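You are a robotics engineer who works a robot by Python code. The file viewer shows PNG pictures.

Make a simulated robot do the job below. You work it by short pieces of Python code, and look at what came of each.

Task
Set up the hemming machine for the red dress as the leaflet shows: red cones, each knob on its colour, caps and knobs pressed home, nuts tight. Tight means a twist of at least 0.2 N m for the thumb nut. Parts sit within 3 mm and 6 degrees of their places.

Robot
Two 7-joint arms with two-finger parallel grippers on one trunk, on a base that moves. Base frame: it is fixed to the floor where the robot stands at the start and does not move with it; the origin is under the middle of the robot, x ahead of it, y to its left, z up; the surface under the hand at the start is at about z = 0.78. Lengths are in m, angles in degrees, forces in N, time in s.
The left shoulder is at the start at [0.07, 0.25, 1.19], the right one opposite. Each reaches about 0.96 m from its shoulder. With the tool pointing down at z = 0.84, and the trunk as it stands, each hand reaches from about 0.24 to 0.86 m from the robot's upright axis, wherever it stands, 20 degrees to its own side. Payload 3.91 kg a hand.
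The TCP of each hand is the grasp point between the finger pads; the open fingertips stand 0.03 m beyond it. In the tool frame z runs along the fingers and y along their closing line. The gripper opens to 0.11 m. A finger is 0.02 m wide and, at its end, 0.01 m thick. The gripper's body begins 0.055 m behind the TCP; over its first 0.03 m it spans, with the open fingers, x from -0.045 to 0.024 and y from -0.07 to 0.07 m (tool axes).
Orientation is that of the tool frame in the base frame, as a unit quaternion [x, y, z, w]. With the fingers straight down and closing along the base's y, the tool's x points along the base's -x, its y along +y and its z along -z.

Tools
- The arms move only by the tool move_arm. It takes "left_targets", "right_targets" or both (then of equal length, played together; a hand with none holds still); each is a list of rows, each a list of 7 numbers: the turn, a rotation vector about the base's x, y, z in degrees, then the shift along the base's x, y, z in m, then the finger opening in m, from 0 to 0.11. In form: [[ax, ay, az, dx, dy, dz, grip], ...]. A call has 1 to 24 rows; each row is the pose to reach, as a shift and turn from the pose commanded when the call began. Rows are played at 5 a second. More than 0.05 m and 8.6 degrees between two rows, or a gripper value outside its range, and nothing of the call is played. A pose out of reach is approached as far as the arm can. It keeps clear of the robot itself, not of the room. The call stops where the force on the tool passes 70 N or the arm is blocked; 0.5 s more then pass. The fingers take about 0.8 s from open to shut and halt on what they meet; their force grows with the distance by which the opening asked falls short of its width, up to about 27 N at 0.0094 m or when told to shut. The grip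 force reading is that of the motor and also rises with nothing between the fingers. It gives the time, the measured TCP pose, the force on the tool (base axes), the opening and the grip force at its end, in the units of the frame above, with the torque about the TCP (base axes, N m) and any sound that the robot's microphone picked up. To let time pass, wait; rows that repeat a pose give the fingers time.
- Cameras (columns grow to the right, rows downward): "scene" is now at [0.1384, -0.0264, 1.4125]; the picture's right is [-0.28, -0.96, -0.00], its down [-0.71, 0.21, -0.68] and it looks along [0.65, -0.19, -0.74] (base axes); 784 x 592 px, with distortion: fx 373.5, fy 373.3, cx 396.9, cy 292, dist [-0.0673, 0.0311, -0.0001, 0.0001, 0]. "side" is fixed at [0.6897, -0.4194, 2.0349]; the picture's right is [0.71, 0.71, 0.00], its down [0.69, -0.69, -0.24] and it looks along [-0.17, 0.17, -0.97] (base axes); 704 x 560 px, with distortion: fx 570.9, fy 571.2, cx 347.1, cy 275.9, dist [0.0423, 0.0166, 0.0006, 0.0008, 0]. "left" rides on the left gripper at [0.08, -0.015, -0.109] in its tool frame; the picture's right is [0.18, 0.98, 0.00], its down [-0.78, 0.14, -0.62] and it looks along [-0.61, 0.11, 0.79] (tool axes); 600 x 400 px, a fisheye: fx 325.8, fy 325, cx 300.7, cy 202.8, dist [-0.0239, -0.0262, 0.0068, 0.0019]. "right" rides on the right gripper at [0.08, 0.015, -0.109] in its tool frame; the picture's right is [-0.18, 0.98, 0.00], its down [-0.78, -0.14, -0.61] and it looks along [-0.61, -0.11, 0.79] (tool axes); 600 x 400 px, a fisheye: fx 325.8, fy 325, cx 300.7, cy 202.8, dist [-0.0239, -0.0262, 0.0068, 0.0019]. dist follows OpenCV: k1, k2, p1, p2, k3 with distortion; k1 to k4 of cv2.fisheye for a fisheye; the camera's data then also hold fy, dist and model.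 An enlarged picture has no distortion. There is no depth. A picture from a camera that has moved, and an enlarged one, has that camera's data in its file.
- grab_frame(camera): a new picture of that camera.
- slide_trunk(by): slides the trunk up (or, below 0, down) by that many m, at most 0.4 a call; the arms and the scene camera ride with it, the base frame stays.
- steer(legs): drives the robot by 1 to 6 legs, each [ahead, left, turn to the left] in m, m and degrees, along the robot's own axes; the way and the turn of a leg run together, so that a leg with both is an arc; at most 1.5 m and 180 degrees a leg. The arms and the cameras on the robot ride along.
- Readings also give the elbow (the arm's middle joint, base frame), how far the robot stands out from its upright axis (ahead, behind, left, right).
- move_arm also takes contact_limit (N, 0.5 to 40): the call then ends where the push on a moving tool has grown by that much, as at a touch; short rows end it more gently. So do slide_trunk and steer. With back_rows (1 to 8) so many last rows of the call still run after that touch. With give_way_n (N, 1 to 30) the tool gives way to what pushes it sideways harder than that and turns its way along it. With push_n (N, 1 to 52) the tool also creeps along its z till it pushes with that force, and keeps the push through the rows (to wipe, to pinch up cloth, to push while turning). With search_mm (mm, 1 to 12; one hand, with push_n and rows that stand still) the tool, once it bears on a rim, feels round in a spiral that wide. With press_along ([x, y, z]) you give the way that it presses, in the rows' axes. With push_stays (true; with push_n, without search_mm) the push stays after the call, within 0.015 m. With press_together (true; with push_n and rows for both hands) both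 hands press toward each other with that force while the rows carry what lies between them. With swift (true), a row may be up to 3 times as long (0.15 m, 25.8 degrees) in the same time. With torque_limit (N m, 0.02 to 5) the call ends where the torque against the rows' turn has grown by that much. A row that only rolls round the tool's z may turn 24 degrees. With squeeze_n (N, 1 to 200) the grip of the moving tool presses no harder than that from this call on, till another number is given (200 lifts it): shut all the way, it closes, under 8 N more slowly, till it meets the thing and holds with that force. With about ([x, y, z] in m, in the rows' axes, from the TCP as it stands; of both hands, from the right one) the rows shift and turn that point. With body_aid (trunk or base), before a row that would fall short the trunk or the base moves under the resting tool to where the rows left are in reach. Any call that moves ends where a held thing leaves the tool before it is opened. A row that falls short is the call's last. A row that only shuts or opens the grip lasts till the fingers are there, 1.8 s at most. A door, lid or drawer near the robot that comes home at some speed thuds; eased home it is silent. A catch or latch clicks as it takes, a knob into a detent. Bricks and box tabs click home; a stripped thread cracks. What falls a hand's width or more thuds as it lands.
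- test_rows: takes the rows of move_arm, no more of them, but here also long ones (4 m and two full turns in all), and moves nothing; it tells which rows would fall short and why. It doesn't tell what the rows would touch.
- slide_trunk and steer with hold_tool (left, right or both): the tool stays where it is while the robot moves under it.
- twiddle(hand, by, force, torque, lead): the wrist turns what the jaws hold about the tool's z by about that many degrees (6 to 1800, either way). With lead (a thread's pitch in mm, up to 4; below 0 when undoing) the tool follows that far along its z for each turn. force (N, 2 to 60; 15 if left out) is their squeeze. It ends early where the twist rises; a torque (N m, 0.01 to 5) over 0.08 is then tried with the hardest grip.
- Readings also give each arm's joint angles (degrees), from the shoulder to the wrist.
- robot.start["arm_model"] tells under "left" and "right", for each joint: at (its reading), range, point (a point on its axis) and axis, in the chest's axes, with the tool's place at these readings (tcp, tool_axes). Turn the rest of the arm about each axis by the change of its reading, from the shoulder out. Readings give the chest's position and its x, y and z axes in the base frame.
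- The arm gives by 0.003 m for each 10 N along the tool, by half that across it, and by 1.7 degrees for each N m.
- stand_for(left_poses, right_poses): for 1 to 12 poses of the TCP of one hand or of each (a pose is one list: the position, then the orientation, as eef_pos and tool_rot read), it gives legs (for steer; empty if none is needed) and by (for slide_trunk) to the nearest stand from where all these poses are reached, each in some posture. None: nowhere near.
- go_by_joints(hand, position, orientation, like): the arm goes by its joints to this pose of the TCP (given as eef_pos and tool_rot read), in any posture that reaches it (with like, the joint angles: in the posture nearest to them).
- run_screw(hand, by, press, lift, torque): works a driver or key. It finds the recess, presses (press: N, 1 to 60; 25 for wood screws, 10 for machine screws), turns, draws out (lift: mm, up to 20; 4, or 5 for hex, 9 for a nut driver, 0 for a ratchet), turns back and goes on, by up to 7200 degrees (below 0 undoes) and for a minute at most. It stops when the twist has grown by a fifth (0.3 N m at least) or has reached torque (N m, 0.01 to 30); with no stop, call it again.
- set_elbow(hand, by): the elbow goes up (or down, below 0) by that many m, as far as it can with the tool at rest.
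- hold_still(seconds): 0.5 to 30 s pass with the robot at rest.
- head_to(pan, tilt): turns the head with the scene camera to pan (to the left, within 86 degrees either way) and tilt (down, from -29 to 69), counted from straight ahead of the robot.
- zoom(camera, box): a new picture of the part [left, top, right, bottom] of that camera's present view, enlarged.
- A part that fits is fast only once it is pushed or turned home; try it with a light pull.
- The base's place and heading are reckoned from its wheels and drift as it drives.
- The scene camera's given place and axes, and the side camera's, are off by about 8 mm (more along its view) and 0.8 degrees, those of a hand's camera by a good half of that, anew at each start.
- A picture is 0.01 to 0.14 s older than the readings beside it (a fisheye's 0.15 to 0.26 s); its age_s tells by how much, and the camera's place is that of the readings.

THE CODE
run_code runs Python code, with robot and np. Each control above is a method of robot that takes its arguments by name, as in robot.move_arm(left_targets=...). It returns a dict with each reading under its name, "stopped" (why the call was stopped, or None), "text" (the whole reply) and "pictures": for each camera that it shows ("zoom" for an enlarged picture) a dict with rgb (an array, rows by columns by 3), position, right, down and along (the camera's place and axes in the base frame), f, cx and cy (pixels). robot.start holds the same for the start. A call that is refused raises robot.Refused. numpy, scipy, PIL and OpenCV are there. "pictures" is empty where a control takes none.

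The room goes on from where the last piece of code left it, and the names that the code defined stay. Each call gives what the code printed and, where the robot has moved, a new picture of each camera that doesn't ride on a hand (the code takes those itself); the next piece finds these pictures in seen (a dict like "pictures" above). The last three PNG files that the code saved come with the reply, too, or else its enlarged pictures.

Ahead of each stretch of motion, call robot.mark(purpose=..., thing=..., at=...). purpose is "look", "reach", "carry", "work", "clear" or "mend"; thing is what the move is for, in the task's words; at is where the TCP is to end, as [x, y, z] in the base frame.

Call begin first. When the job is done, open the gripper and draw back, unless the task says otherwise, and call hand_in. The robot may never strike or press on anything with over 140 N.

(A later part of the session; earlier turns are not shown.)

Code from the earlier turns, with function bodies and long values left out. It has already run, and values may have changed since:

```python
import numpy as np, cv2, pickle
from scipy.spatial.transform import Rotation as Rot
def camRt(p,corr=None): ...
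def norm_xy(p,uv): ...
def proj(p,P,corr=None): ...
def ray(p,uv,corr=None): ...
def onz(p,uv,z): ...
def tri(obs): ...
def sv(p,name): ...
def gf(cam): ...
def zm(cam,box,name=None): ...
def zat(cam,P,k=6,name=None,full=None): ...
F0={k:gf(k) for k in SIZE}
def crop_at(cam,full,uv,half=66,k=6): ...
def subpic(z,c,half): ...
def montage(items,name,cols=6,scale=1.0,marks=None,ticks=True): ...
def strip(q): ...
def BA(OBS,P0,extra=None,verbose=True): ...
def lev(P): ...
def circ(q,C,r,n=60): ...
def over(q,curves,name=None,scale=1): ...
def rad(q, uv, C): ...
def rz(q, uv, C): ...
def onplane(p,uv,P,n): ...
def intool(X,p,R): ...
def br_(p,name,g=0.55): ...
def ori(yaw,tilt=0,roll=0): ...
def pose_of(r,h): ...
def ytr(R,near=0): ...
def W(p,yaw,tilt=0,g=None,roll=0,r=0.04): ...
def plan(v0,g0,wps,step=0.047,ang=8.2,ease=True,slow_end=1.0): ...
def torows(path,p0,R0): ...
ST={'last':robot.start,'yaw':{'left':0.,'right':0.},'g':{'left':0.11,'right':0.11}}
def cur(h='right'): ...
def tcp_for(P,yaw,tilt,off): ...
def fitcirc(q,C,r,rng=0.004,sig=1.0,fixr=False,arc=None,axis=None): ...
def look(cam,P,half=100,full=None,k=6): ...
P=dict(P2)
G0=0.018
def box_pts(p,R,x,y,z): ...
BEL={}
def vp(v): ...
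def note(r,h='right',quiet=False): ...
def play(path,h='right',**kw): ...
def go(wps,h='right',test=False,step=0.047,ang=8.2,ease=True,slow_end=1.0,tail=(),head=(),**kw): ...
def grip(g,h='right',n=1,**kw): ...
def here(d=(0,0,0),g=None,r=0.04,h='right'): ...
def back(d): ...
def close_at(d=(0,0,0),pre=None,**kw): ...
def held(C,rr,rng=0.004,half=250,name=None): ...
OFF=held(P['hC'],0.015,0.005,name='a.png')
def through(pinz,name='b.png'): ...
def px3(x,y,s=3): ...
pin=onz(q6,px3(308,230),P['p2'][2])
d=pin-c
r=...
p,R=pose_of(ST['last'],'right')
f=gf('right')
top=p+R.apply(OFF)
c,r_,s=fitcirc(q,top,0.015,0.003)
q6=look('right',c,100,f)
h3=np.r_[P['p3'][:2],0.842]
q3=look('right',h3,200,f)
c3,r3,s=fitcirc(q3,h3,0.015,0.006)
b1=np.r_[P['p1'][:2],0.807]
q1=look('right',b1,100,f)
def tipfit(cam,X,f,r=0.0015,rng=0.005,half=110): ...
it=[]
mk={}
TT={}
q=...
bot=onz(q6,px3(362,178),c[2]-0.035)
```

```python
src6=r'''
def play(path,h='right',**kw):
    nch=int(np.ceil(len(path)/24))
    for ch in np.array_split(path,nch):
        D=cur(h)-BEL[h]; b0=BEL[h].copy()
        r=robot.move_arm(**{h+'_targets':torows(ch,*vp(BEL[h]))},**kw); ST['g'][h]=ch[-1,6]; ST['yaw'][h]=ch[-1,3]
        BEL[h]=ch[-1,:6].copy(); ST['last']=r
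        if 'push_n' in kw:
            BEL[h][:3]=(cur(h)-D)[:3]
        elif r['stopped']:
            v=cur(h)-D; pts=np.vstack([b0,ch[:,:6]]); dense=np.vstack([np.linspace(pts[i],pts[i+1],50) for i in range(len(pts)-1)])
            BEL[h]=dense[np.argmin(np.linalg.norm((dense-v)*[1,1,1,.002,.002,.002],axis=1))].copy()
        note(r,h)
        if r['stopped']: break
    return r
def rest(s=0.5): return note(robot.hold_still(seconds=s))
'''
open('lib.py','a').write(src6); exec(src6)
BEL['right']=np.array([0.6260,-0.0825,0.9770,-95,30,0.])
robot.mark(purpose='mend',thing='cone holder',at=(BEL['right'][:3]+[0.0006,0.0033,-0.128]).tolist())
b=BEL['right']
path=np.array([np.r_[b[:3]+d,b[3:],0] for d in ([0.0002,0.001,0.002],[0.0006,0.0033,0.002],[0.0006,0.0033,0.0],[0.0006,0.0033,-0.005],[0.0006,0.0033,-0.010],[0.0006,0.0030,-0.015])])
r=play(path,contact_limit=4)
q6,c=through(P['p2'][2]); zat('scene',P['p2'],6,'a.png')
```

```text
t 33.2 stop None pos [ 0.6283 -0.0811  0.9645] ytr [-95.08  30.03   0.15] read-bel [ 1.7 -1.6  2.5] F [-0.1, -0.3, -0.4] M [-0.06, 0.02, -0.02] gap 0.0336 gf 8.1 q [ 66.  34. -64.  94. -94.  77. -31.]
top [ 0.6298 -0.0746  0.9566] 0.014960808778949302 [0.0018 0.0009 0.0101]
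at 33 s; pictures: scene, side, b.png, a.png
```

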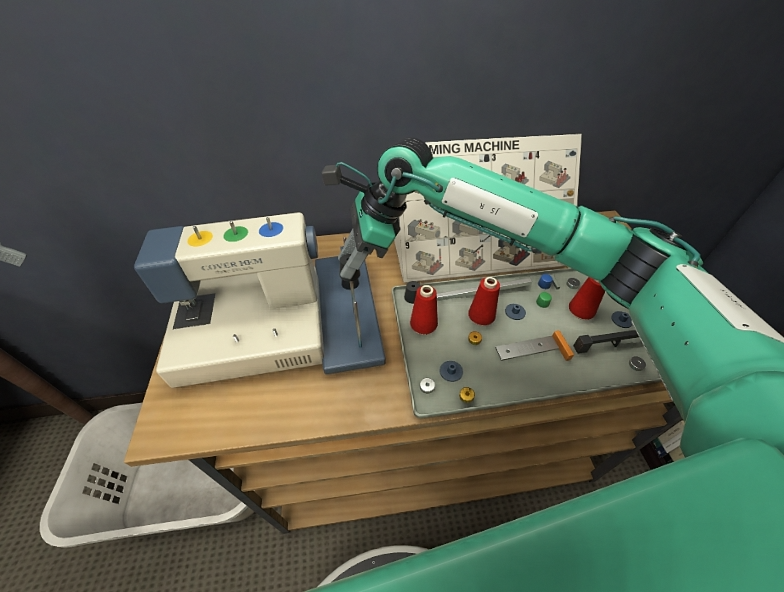

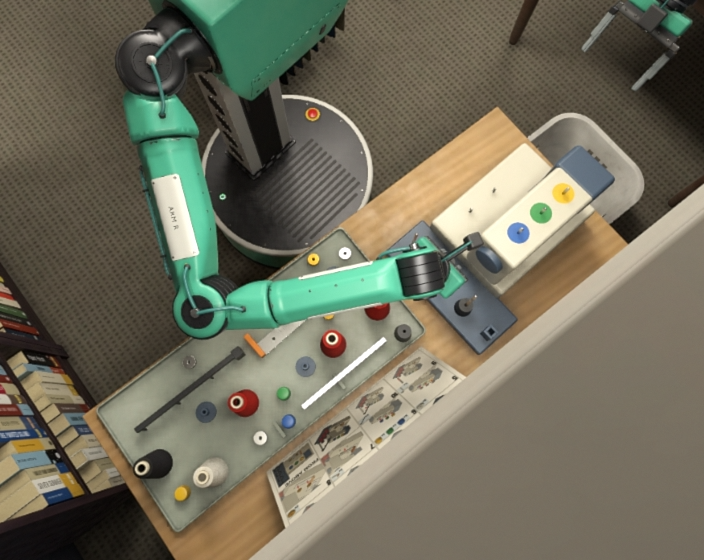

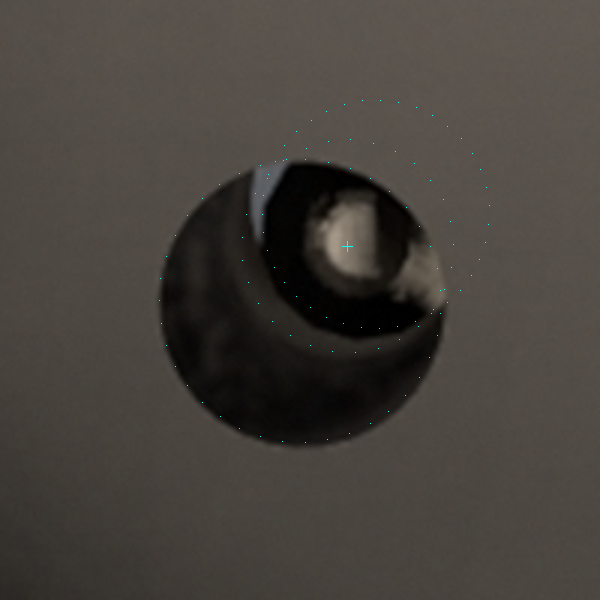

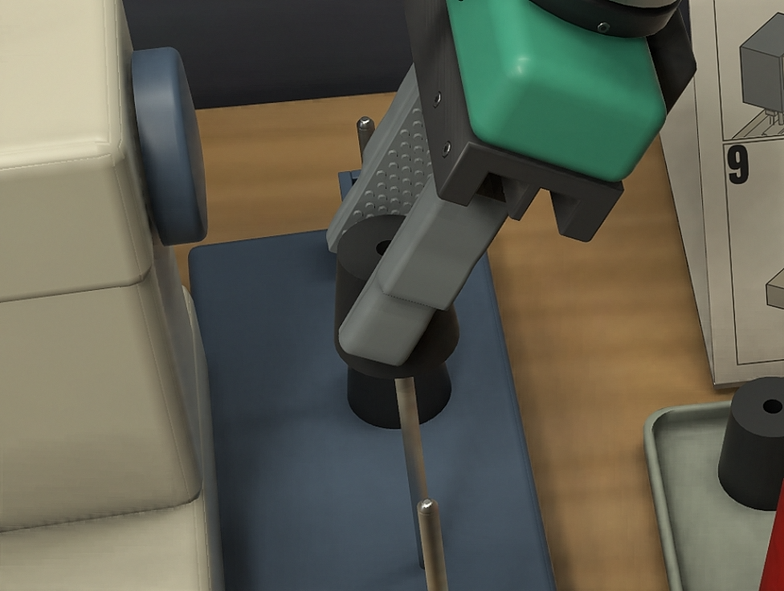

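```python
robot.mark(purpose='carry',thing='cone holder',at=(BEL['right'][:3]+[0,0,-0.1135]).tolist())
r=go([here([0,0,-0.1135])],step=0.018)
assert not r['stopped'] and abs(r['right_ft_force'][2])<12
zat('scene',P['p2']-[0,0,0.07],6,'a.png')
robot.mark(purpose='clear',thing='cone holder',at=(BEL['right'][:3]+back(0.07)).tolist())
grip(0.046)
tg=tcp_for(P['hA']-[0,0,0.007]+[-0.001,0.002,0],-95,30,[0,0,G0])
wps=[here(back(0.075),r=0.03),W(tg+[0,0.02,0.085],-95,30,r=0.03),W(tg+[0,0,0.05],-95,30,r=0.02),W(tg,-95,30)]
robot.mark(purpose='reach',thing='cone holder',at=tg.tolist())
r=go(wps,step=0.03,slow_end=0.7,tail=[None])
held(P['hA'],0.015,0.006); zat('right',P['hA'],3,'b.png'); zat('scene',P['hA']+[0,0.05,0],4,'c.png')
```

```text
t 35.2 stop None pos [ 0.6291 -0.0802  0.8516] ytr [-94.9   30.03   0.2 ] read-bel [ 2.5 -0.7  3.1] F [1.1, -1.0, -0.7] M [0.03, -0.02, -0.01] gap 0.0337 gf 7.9 q [ 58.  33. -68.  89. -99.  68. -38.]
t 35.7 stop None pos [ 0.6283 -0.0807  0.8508] ytr [-95.08  30.03   0.15] read-bel [ 1.7 -1.2  2.3] F [-0.7, -0.7, 0.4] M [0.02, 0.02, -0.01] gap 0.0461 gf 0.0 q [ 58.  33. -68.  89. -99.  68. -37.]
t 38.1 stop None pos [ 0.6573 -0.2179  0.8309] ytr [-95.02  30.12   0.08] read-bel [ 1.8 -1.5  3.4] F [-0.2, -0.6, 0.1] M [-0.01, 0.0, -0.03] gap 0.0461 gf 0.1 q [ 55.  42. -63.  82. -91.  70. -56.]
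seen [ 0.6614 -0.2073  0.8189] r 0.0153 score 0.96 tool [0.0035 0.0031 0.0159]
at 38 s; pictures: scene, side, a.png, b.png, c.png
```

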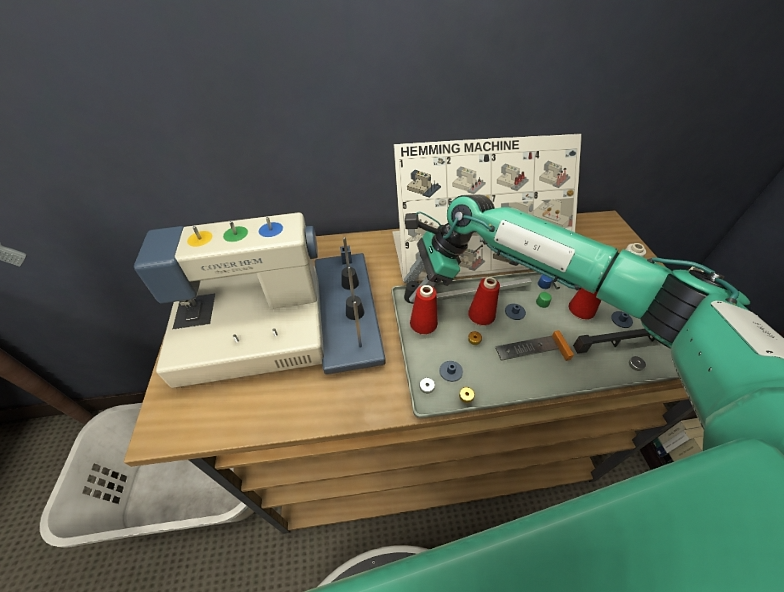

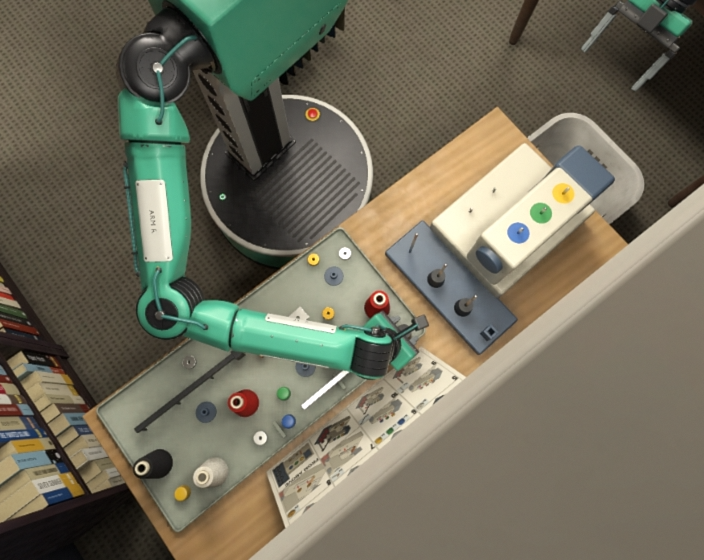

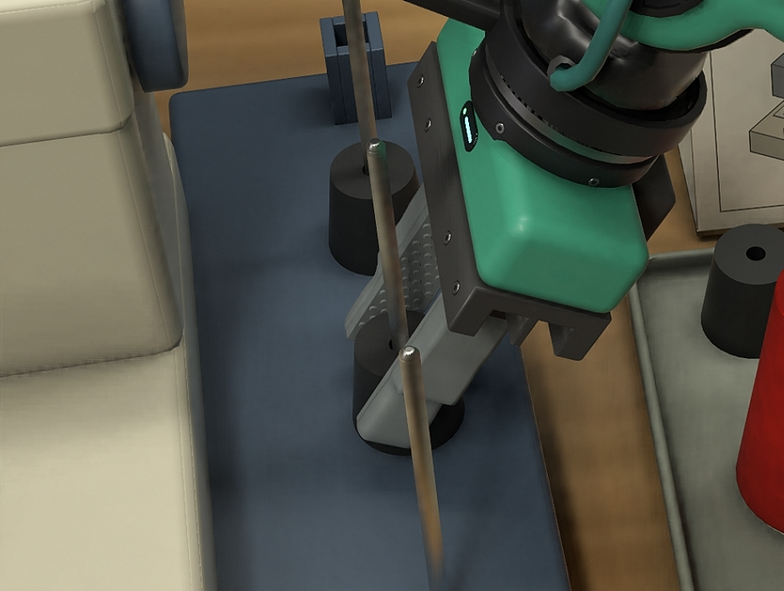

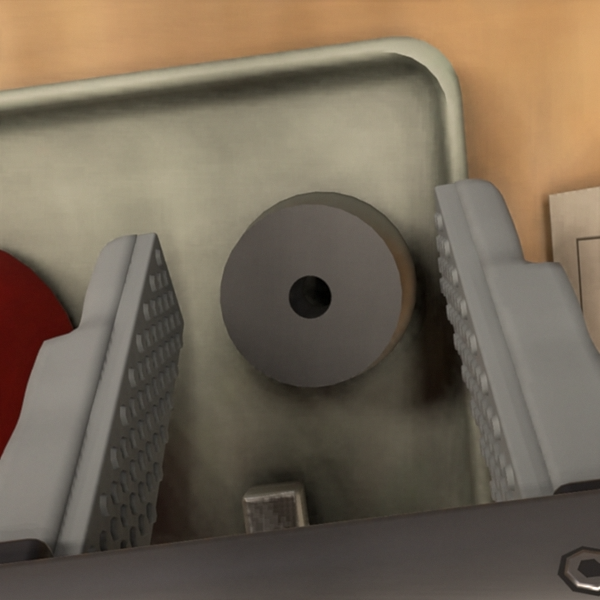

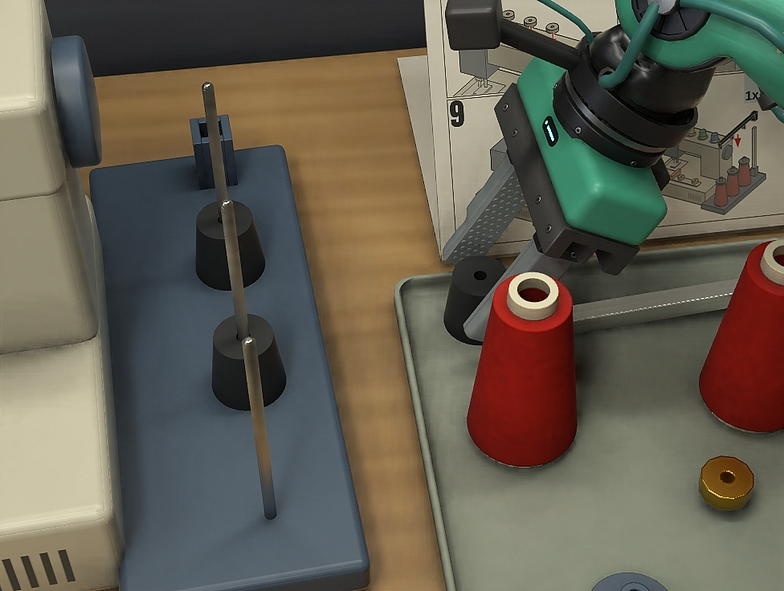

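```python
MS=[]
def addmount(f,r):
    p,R=pose_of(r,'right'); Rc=Rot.from_matrix(np.array([f['right'],f['down'],f['along']]).T); MS.append((R.inv().apply(f['position']-p),R.inv()*Rc))
addmount(F0['right'],robot.start); addmount(gf('right'),ST['last'])
print([ (m[0],m[1].as_matrix().T) for m in MS])
r=close_at([0.002,0.002,-0.002],squeeze_n=10)
addmount(gf('right'),r)
OFF=held(P['hA'],0.015,0.006)
assert 0.031<r['right_finger_gap']<0.037
OFF=np.array([OFF[0],0.0008,OFF[2]])
tg=tcp_for(P['p1']+[-0.001,0.0015,0.035+0.009],-95,30,OFF); print(tg)
wps=[here([0,0,0.12],r=0.05),W([0.63,-0.16,1.02],-95,30,r=0.05),W(tg+[0.0,0,0.025],-95,30,r=0.02),W(tg,-95,30)]
robot.mark(purpose='carry',thing='cone holder',at=tg.tolist())
r=go(wps,step=0.04,slow_end=0.6,tail=[None,None,None])
addmount(gf('right'),r)
q6,c=through(P['p1'][2]); zat('scene',P['p1']+[0,0,0.02],6,'a.png'); zat('left',P['p1']+[0,0,0.02],6,'c.png')
```

```text
[(array([ 0.0807,  0.0151, -0.1091]), array([[-0.1799,  0.9837,  0.001 ],
       [-0.7764, -0.1413, -0.6142],
       [-0.6041, -0.1113,  0.7891]])), (array([ 0.0814,  0.0139, -0.11  ]), array([[-0.1775,  0.9841,  0.0007],
       [-0.776 , -0.1395, -0.615 ],
       [-0.6052, -0.1096,  0.7885]]))]
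t 39.9 stop None pos [ 0.6583 -0.2163  0.8299] ytr [-94.94  30.21   0.34] read-bel [ 0.8 -1.9  4.4] F [-1.0, -0.5, 0.4] M [-0.01, 0.03, 0.01] gap 0.0342 gf 7.6 q [ 55.  42. -63.  82. -91.  69. -56.]
seen [ 0.6602 -0.2092  0.8189] r 0.01499 score 1.35 tool [0.0007 0.0012 0.0132]
[ 0.5418 -0.0744  0.9915]
t 42.8 stop None pos [ 0.5424 -0.0751  0.9946] ytr [-94.81  30.05   0.22] read-bel [ 0.6 -0.7  3.1] F [-0.2, 0.1, -0.1] M [0.0, 0.01, 0.03] gap 0.0342 gf 7.8 q [ 65.  39. -63. 112. -95.  78. -19.]
top [ 0.5442 -0.0679  0.9836] 0.014995001431600926 [0.0008 0.0011 0.0132]
at 43 s; pictures: scene, side, b.png, a.png, c.png
```

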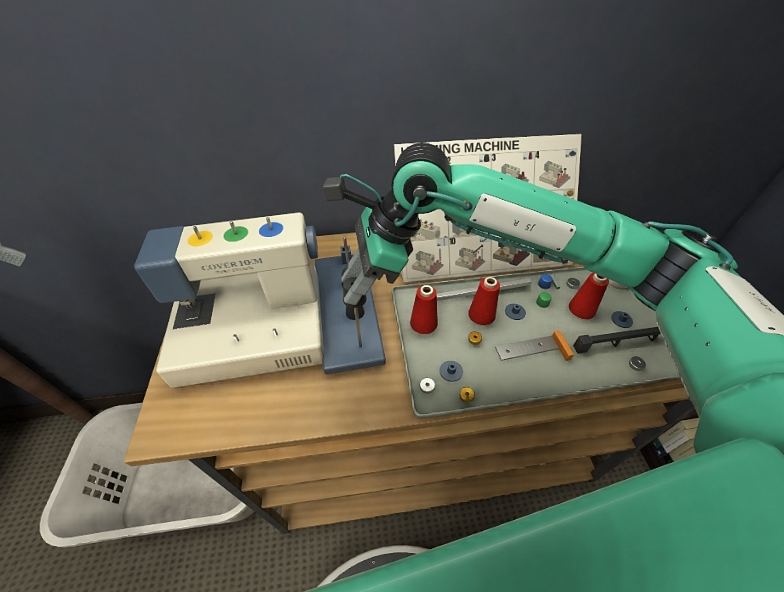

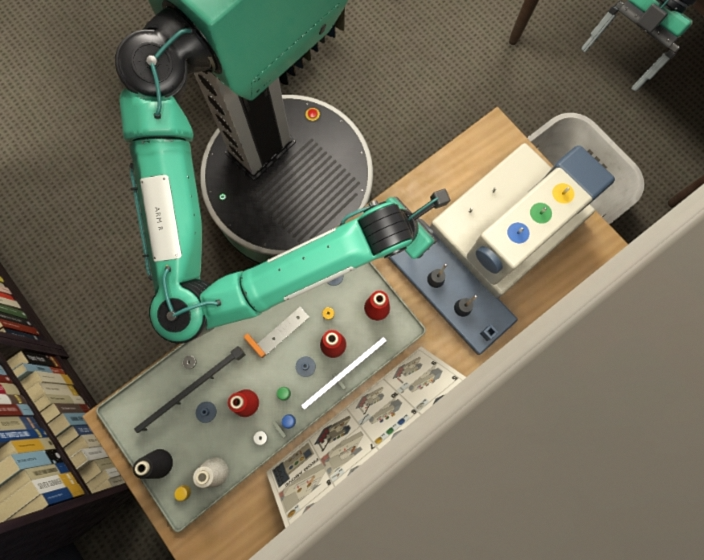

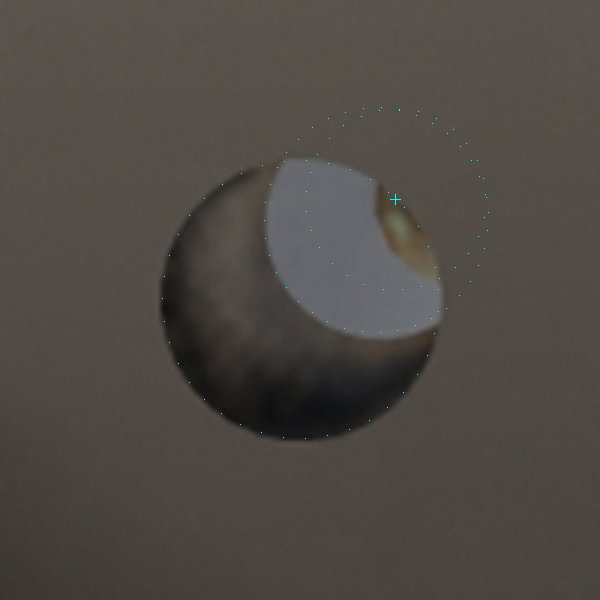

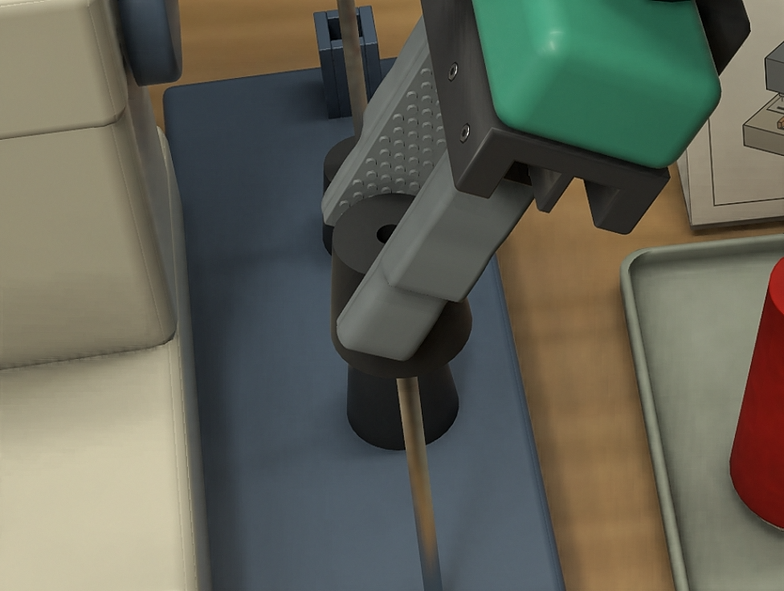

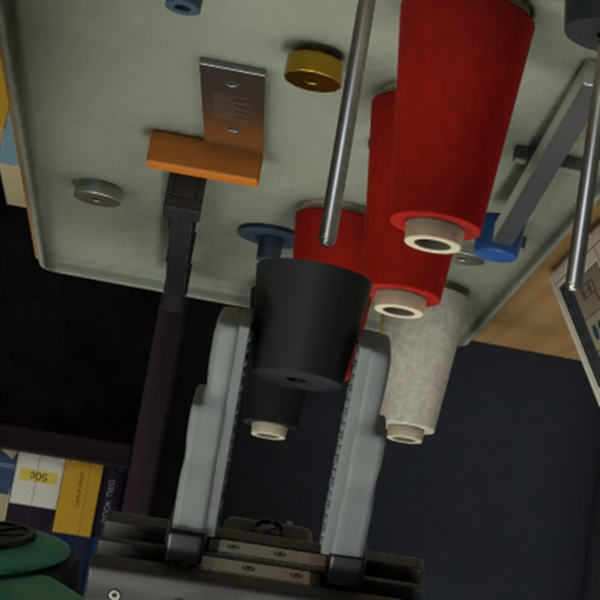

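```python
pin=onz(q6,px3(462,196),P['p1'][2]); d=pin-c; print('d',d*1000)
f=gf('right'); q,c2=tipfit('right',P['p2'],f); d2=c2+(P['p1']-P['p2'])-c; print('via p2',d2*1000)
d=(d+d2)/2 if np.linalg.norm((d-d2)[:2])<0.002 else d
robot.mark(purpose='carry',thing='cone holder',at=(BEL['right'][:3]+[d[0],d[1],-0.14]).tolist())
r=go([here([d[0],d[1],-0.003],r=0.002),here([d[0],d[1],-0.025])],step=0.005,ease=False,contact_limit=4)
if not r['stopped']:
    r=go([here([0,0,-0.1145])],step=0.018)
zat('scene',P['p1']-[0,0,0.07],6,'a.png')
```

```text
d [  2.1655  -0.3928 -47.1409]
via p2 [  1.7964  -0.1059 -47.1409]
t 45.2 stop None pos [ 0.5462 -0.0754  0.9691] ytr [-95.07  30.11  -0.1 ] read-bel [ 2.4 -0.7  2.6] F [-1.4, 1.2, 0.1] M [0.02, 0.06, -0.01] gap 0.0342 gf 8.5 q [ 63.  39. -64. 110. -96.  76. -21.]
t 47.5 stop None pos [ 0.5452 -0.0752  0.8552] ytr [-95.15  30.13   0.21] read-bel [ 1.4 -0.5  3.2] F [-1.3, 1.4, -0.3] M [0.08, 0.0, 0.02] gap 0.0333 gf 7.9 q [  54.   39.  -69.  106. -104.   67.  -26.]
at 47 s; pictures: scene, side, a.png
```

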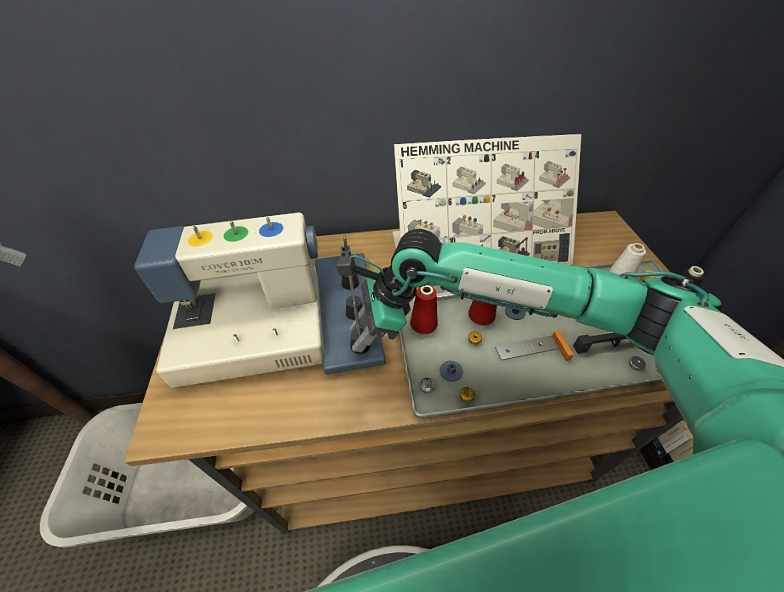

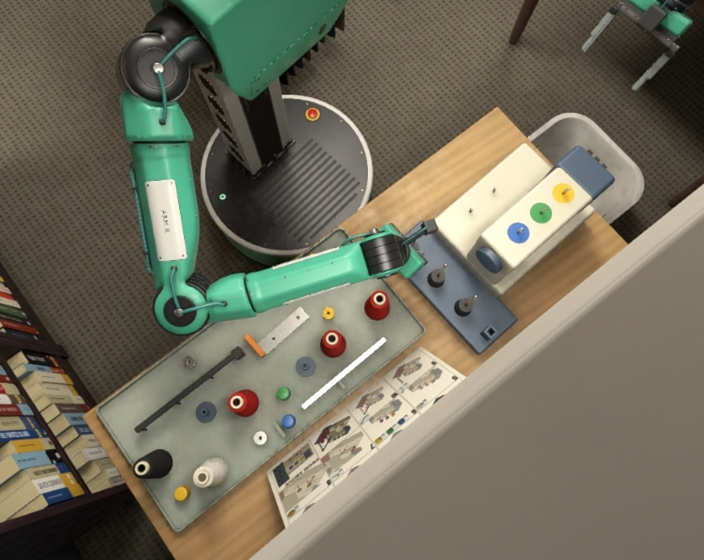

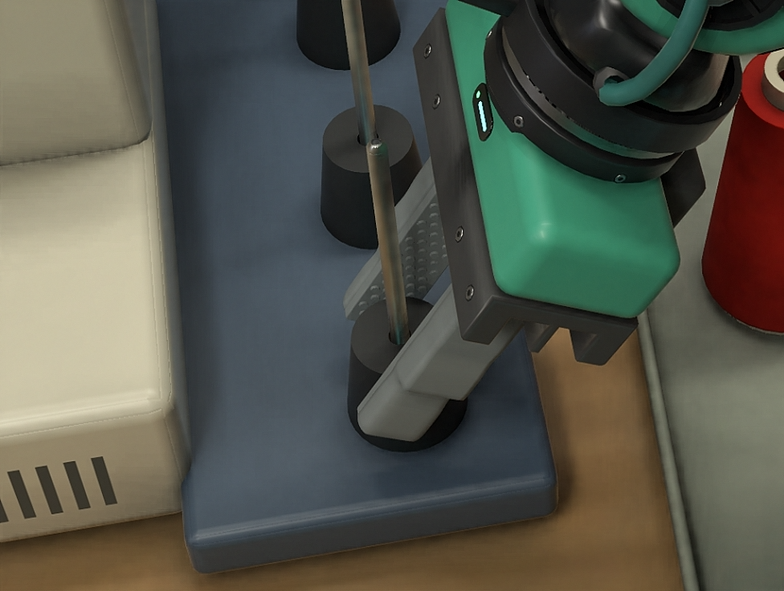

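```python
robot.mark(purpose='clear',thing='cone holder',at=(BEL['right'][:3]+back(0.07)).tolist())
grip(0.046)
CT=15
def cone_tcp(n): return tcp_for(P[n]-[0,0,0.027]+[0,0.001,0],-95,CT,[0,0,0.029])
tg=cone_tcp('c1')
wps=[W(BEL['right'][:3]+back(0.10),-95,26,0.056,r=0.04),W(tg+[0,0.01,0.075],-95,CT,0.058,r=0.03),W(tg+[0,0,0.035],-95,CT,r=0.015),W(tg,-95,CT)]
robot.mark(purpose='reach',thing='red cone',at=tg.tolist())
r=go(wps,step=0.035,slow_end=0.7,tail=[None])
addmount(gf('right'),r)
held(P['c1'],0.008,0.006); zat('right',P['c1'],3,'b.png'); zat('scene',P['c1']+[0,0.05,-0.03],4,'c.png')
```

```text
t 48.0 stop None pos [ 0.5461 -0.0754  0.8557] ytr [-95.1   29.94   0.06] read-bel [ 2.3 -0.7  3.7] F [0.4, -0.3, 1.5] M [0.0, -0.04, 0.02] gap 0.0461 gf 0.0 q [  54.   38.  -69.  105. -104.   67.  -26.]
t 50.2 stop None pos [ 0.5784 -0.2143  0.8964] ytr [-94.63  14.97   0.21] read-bel [1.2 0.7 4.6] F [0.0, 0.3, -1.2] M [0.0, 0.0, 0.05] gap 0.0584 gf 0.0 q [ 62.  49. -69. 103. -99.  81. -35.]
seen [ 0.579  -0.2076  0.8908] r 0.00743 score 2.62 tool [ 0.005  -0.      0.0071]
at 50 s; pictures: scene, side, b.png, c.png
```

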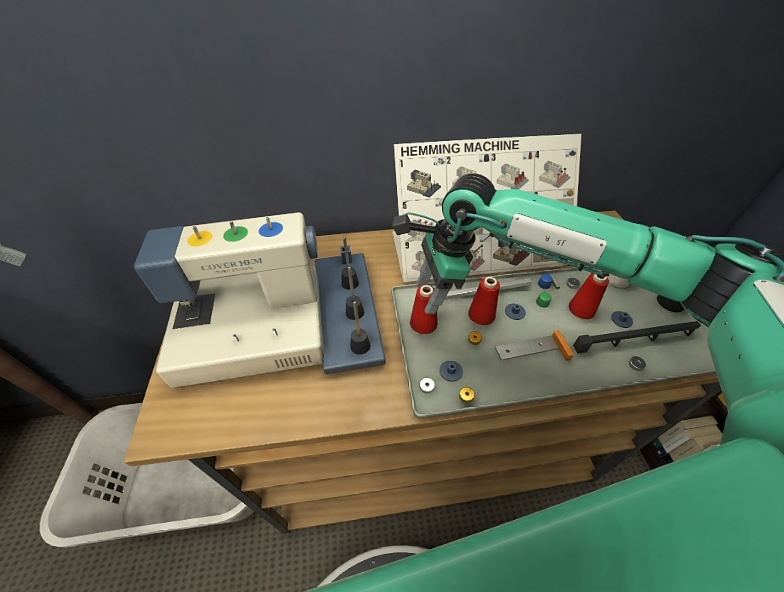

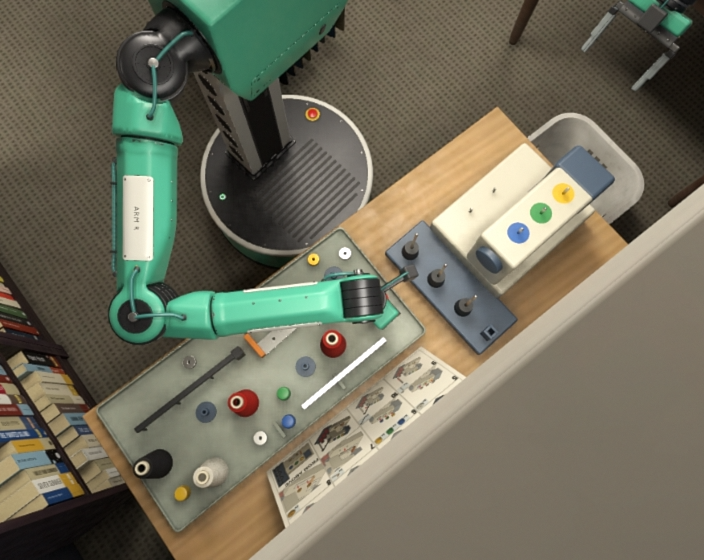

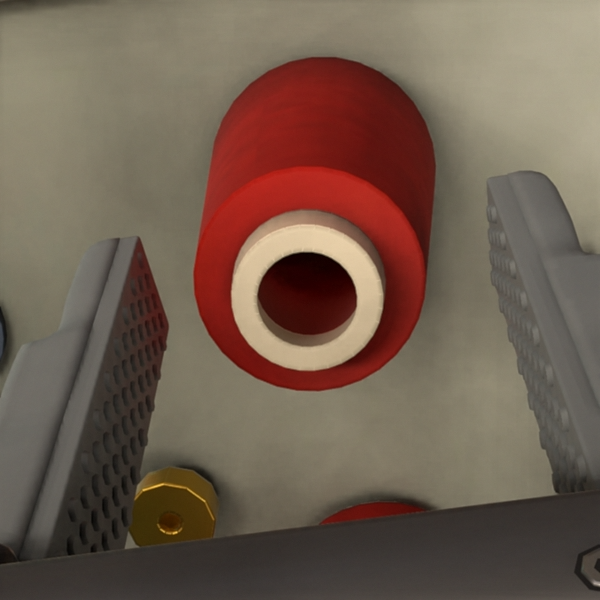

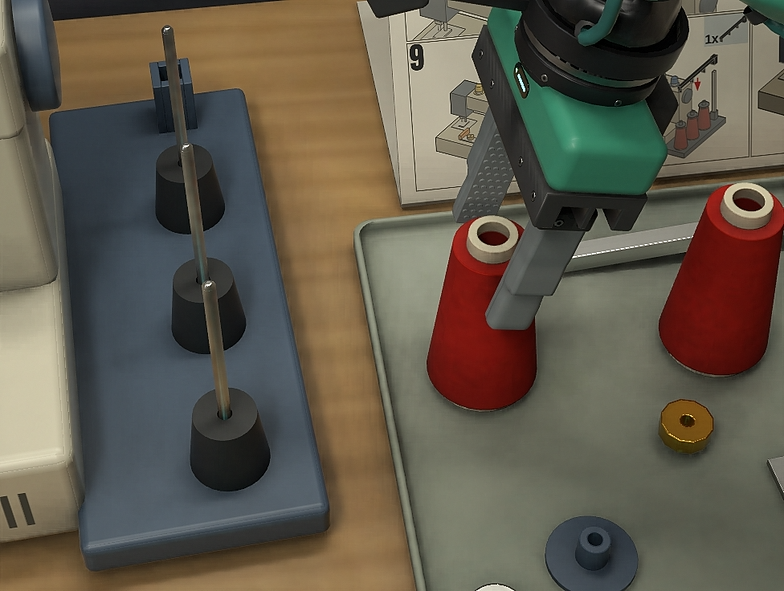

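```python
BEL['right'][2]+=0.003
r=close_at([0,0.0005,-0.003],squeeze_n=12)
addmount(gf('right'),r)
MP=np.mean([m[0] for m in MS],axis=0); MR=Rot.concatenate([m[1] for m in MS]).mean(); print(MP,np.std([m[0] for m in MS],axis=0))
def bpic(q):
    # the same hand picture, placed at the commanded pose instead of the noisy reading
    p,R=vp(BEL['right']); M=(R*MR).as_matrix(); return dict(q,position=p+R.apply(MP),right=M[:,0],down=M[:,1],along=M[:,2])
def lookb(C,half=250,k=6):
    f=gf('right'); q=crop_at('right',f,proj(bpic(f),C),half=half,k=k); return bpic(q)
def held(C,rr,rng=0.004,half=250,name=None,**kw):
    q=lookb(C,half); c,r_,s=fitcirc(q,C,rr,rng,**kw); off=intool(c,*vp(BEL['right']))
    print('seen',c,'d',((c-C)*1000).round(1),'r',round(r_,5),'score',round(s,2),'tool',off)
    if name: over(q,[circ(q,c,r_)],name)
    return off
OFF=held(P['c1'],0.0075,0.005)
assert 0.034<r['right_finger_gap']<0.046
tg=tcp_for(P['p3']+[0,0.001,0.1065+0.012],-95,CT,OFF); print(tg)
wps=[here([0,0,0.13],r=0.06),W(tg+[-0.03,-0.04,0.02],-95,CT,r=0.04),W(tg,-95,CT)]
go(wps,test=True)
robot.mark(purpose='carry',thing='red cone',at=tg.tolist())
r=go(wps,step=0.04,slow_end=0.7,tail=[None])
held(BEL['right'][:3]+ori(*BEL['right'][3:]).apply(OFF),0.0075)
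zat('right',P['p3']+[0,0,0.1],3,'b.png'); q=zat('scene',P['p3']+[0,0,0.05],5)
over(q,[circ(q,P['p3']+[0,0,0.012],0.029),circ(q,P['p3']+[0,0,0.1185],0.012)],'c.png')
```

```text
t 51.6 stop None pos [ 0.5796 -0.2144  0.8936] ytr [-94.66  14.88  -0.04] read-bel [2.4 0.1 1.8] F [0.2, -0.5, 1.6] M [-0.04, -0.13, -0.02] gap 0.0416 gf 10.3 q [ 62.  48. -69. 102. -99.  81. -36.]
[ 0.0801  0.0149 -0.1089] [0.0011 0.0005 0.0007]
seen [ 0.5787 -0.2081  0.8908] d [0.9 0.4 0. ] r 0.00756 score 2.55 tool [0.006  0.001  0.0027]
[ 0.7116 -0.0873  1.0559]
8 rows: every row is in reach
t 54.0 stop None pos [ 0.7125 -0.0902  1.0552] ytr [-94.97  15.13   0.16] read-bel [ 0.9 -2.9 -0.7] F [-0.6, -1.1, -0.4] M [0.02, -0.01, -0.01] gap 0.0416 gf 9.8 q [ 82.  23. -67.  73. -94.  94. -37.]
seen [ 0.7131 -0.081   1.0549] d [0. 0. 0.] r 0.00756 score 2.75 tool [0.006  0.001  0.0027]
at 54 s; pictures: scene, side, b.png, c.png
```

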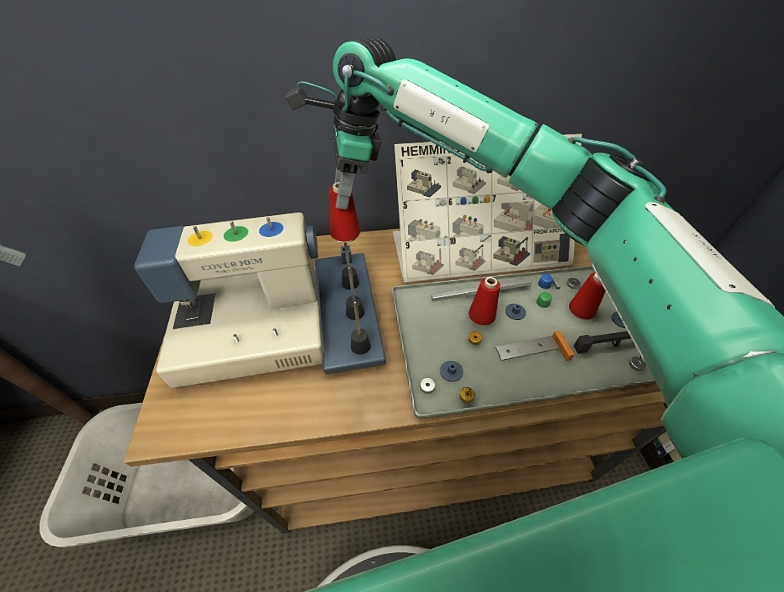

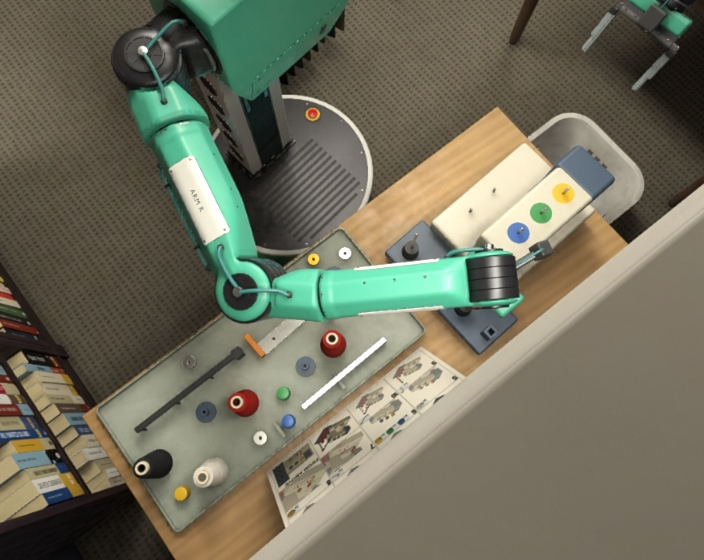

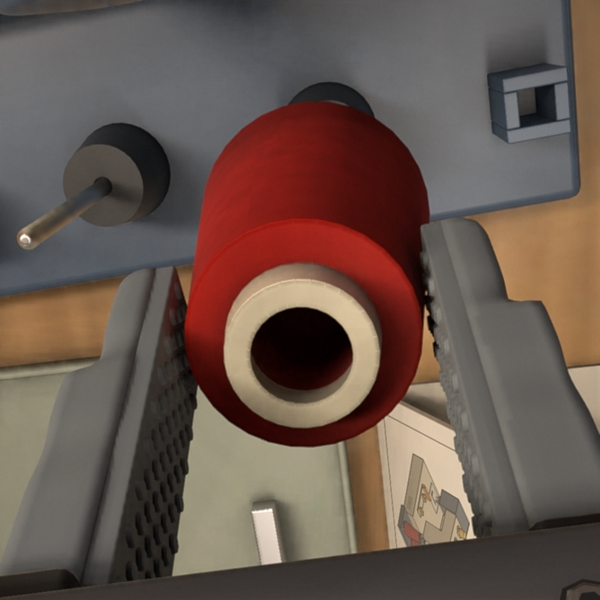

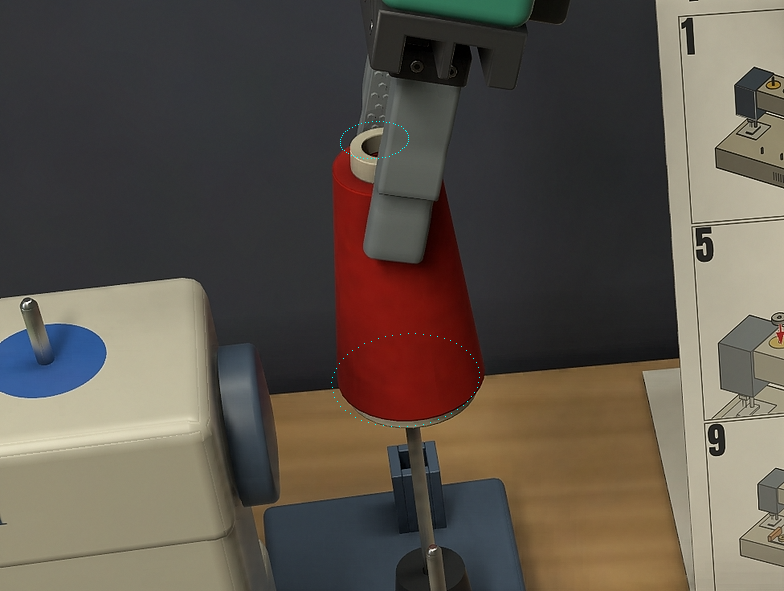

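```python
robot.mark(purpose='carry',thing='red cone',at=(BEL['right'][:3]+[0,0.001,-0.141]).tolist())
r=go([here([0,0.0015,-0.01],r=0.005),here([0,0.001,-0.098])],step=0.022)
if not r['stopped']: r=go([here([0,0,-0.047])],step=0.006,ease=False,contact_limit=4)
zat('right',P['p3']+[0,0,-0.02],3,'b.png'); q=zat('scene',P['p3']+[0,0,-0.06],5,'c.png')
```

```text
t 55.6 stop None pos [ 0.7134 -0.0866  0.9582] ytr [-95.05  15.14   0.15] read-bel [ 1.8 -0.3  0.3] F [-0.2, 0.2, -1.0] M [-0.02, 0.03, 0.02] gap 0.0416 gf 9.9 q [ 75.  23. -70.  72. -98.  86. -39.]
t 58.1 stop stopped in row 8 (right hand): the force on the tool changed by as much as was asked; the commanded pose now lies on the row's line, as far along as the tool got pos [ 0.7132 -0.0853  0.9176] ytr [-94.97  15.13   0.16] read-bel [1.6 1.  0.4] F [0.2, 0.4, 0.0] M [-0.04, -0.06, -0.04] gap 0.0416 gf 10.5 q [  72.   22.  -71.   71. -100.   83.  -40.]
   TEXT: ["stopped in row 8 (right hand): the force on the tool changed by as much as was asked; the commanded pose now lies on the row's line, as far along as the tool got"]
at 58 s; pictures: scene, side, b.png, c.png
```

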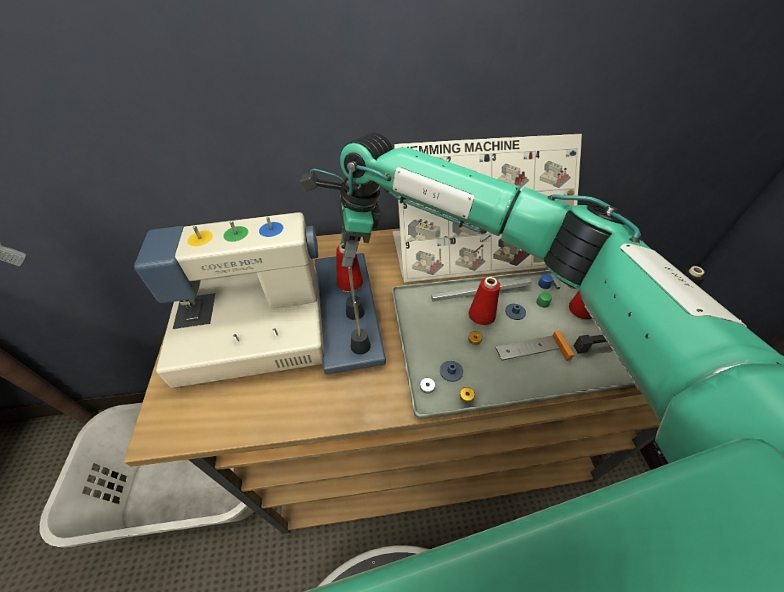

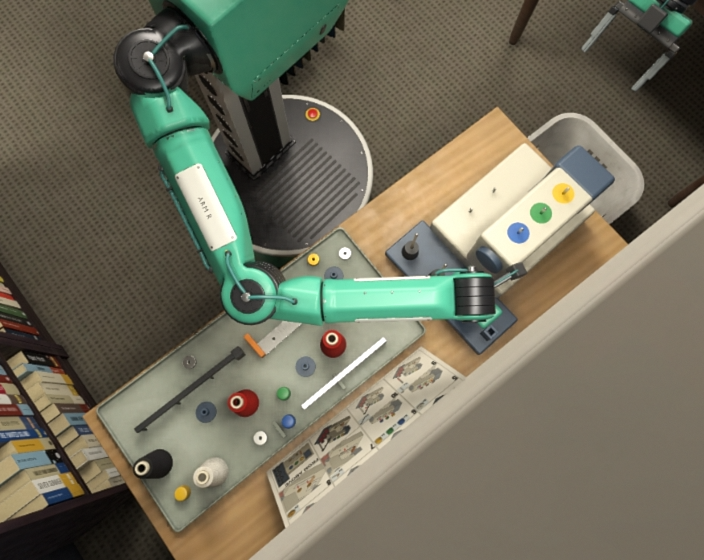

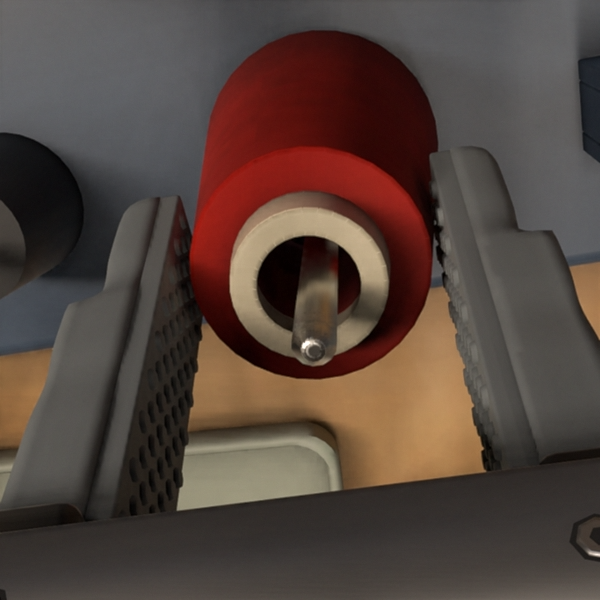

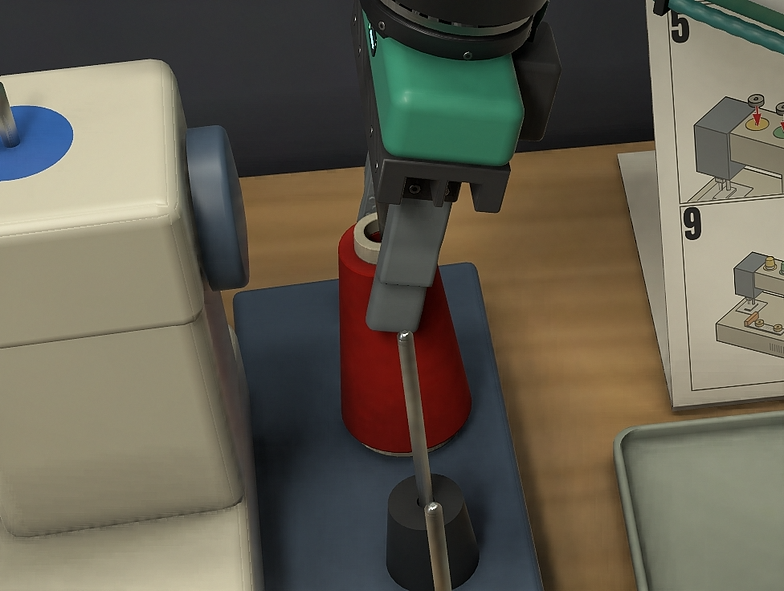

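```python
def fetch_cone(n,via):
    robot.mark(purpose='clear',thing='red cone',at=(BEL['right'][:3]+back(0.07)).tolist())
    grip(0.056)
    tg=cone_tcp(n)+[0,0.0005,0]
    wps=[here(back(0.085),r=0.04)]+via+[W(tg+[0,0,0.07],-95,CT,0.058,r=0.035),W(tg,-95,CT)]
    robot.mark(purpose='reach',thing='red cone',at=tg.tolist())
    r=go(wps,step=0.043,slow_end=0.6)
    o=held(P[n],0.0075,0.006); assert abs(o[0]-0.006)<0.004 and abs(o[1]-0.001)<0.004
    r=close_at(squeeze_n=12); assert 0.036<r['right_finger_gap']<0.046
    return held(P[n],0.0075,0.005)
def over_pin(n,OFF):
    tg=tcp_for(P[n]+[0,0.001,0.1065+0.012],-95,CT,OFF); b=BEL['right'][:3]
    u=(b-tg)[:2]; u/=np.linalg.norm(u)
    wps=[here([0,0,0.13],r=0.07),W(tg+[*(u*0.06),0.022],-95,CT,r=0.05),W(tg,-95,CT)]
    robot.mark(purpose='carry',thing='red cone',at=tg.tolist())
    r=go(wps,step=0.043,slow_end=0.7)
    held(BEL['right'][:3]+ori(*BEL['right'][3:]).apply(OFF),0.0075)
    q=zat('scene',P[n]+[0,0,0.03],4)
    over(q,[circ(q,P[n]+[0,0,0.012],0.029),circ(q,P[n]+[0,0,0.1185],0.012)],'c.png')
OFF=fetch_cone('c2',[])
q=zat('scene',P['p3']+[0,0,-0.06],6); top=np.r_[P['p3'][:2],0.9135]; c,r_,s=fitcirc(q,top,0.0118,0.005,fixr=True); print('cone top',c-top); over(q,[circ(q,top,0.0118),circ(q,top-[0,0,0.1065],0.027)],'a.png')
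over_pin('p2',OFF)
```

```text
t 58.8 stop None pos [ 0.7135 -0.0872  0.9163] ytr [-95.06  15.06   0.07] read-bel [ 1.9 -0.9 -0.9] F [-0.3, 0.3, 0.8] M [0.02, 0.01, 0.01] gap 0.0559 gf 0.0 q [  72.   22.  -71.   71. -100.   83.  -40.]
t 62.2 stop None pos [ 0.5651 -0.3418  0.8932] ytr [-95.15  15.12  -0.03] read-bel [ 0.1 -1.6  1.5] F [0.2, -0.5, 0.5] M [0.0, 0.01, 0.0] gap 0.057 gf 0.0 q [ 59.  62. -66. 102. -93.  79. -50.]
seen [ 0.5674 -0.3327  0.8907] d [1.7 1.5 0. ] r 0.00761 score 2.66 tool [0.0071 0.0017 0.003 ]
t 63.6 stop None pos [ 0.5655 -0.3414  0.8932] ytr [-95.06  15.06   0.07] read-bel [ 0.5 -1.2  1.5] F [-1.1, 0.0, 2.7] M [-0.02, 0.09, -0.01] gap 0.0419 gf 10.3 q [ 59.  62. -66. 102. -93.  79. -50.]
seen [ 0.5667 -0.3337  0.8907] d [1.  0.5 0. ] r 0.00761 score 2.58 tool [0.0061 0.0011 0.0027]
cone top [-0.0004  0.0011  0.    ]
t 66.8 stop None pos [ 0.628  -0.0814  1.0562] ytr [-95.11  14.98   0.31] read-bel [ 1.2 -0.5  0.3] F [0.1, 0.1, -0.5] M [-0.02, 0.0, -0.02] gap 0.0419 gf 10.3 q [ 80.  29. -67.  92. -93.  94. -24.]
seen [ 0.6284 -0.0745  1.0549] d [ 0. -0.  0.] r 0.00761 score 2.86 tool [0.006  0.0011 0.0027]
at 67 s; pictures: scene, side, a.png, c.png
```

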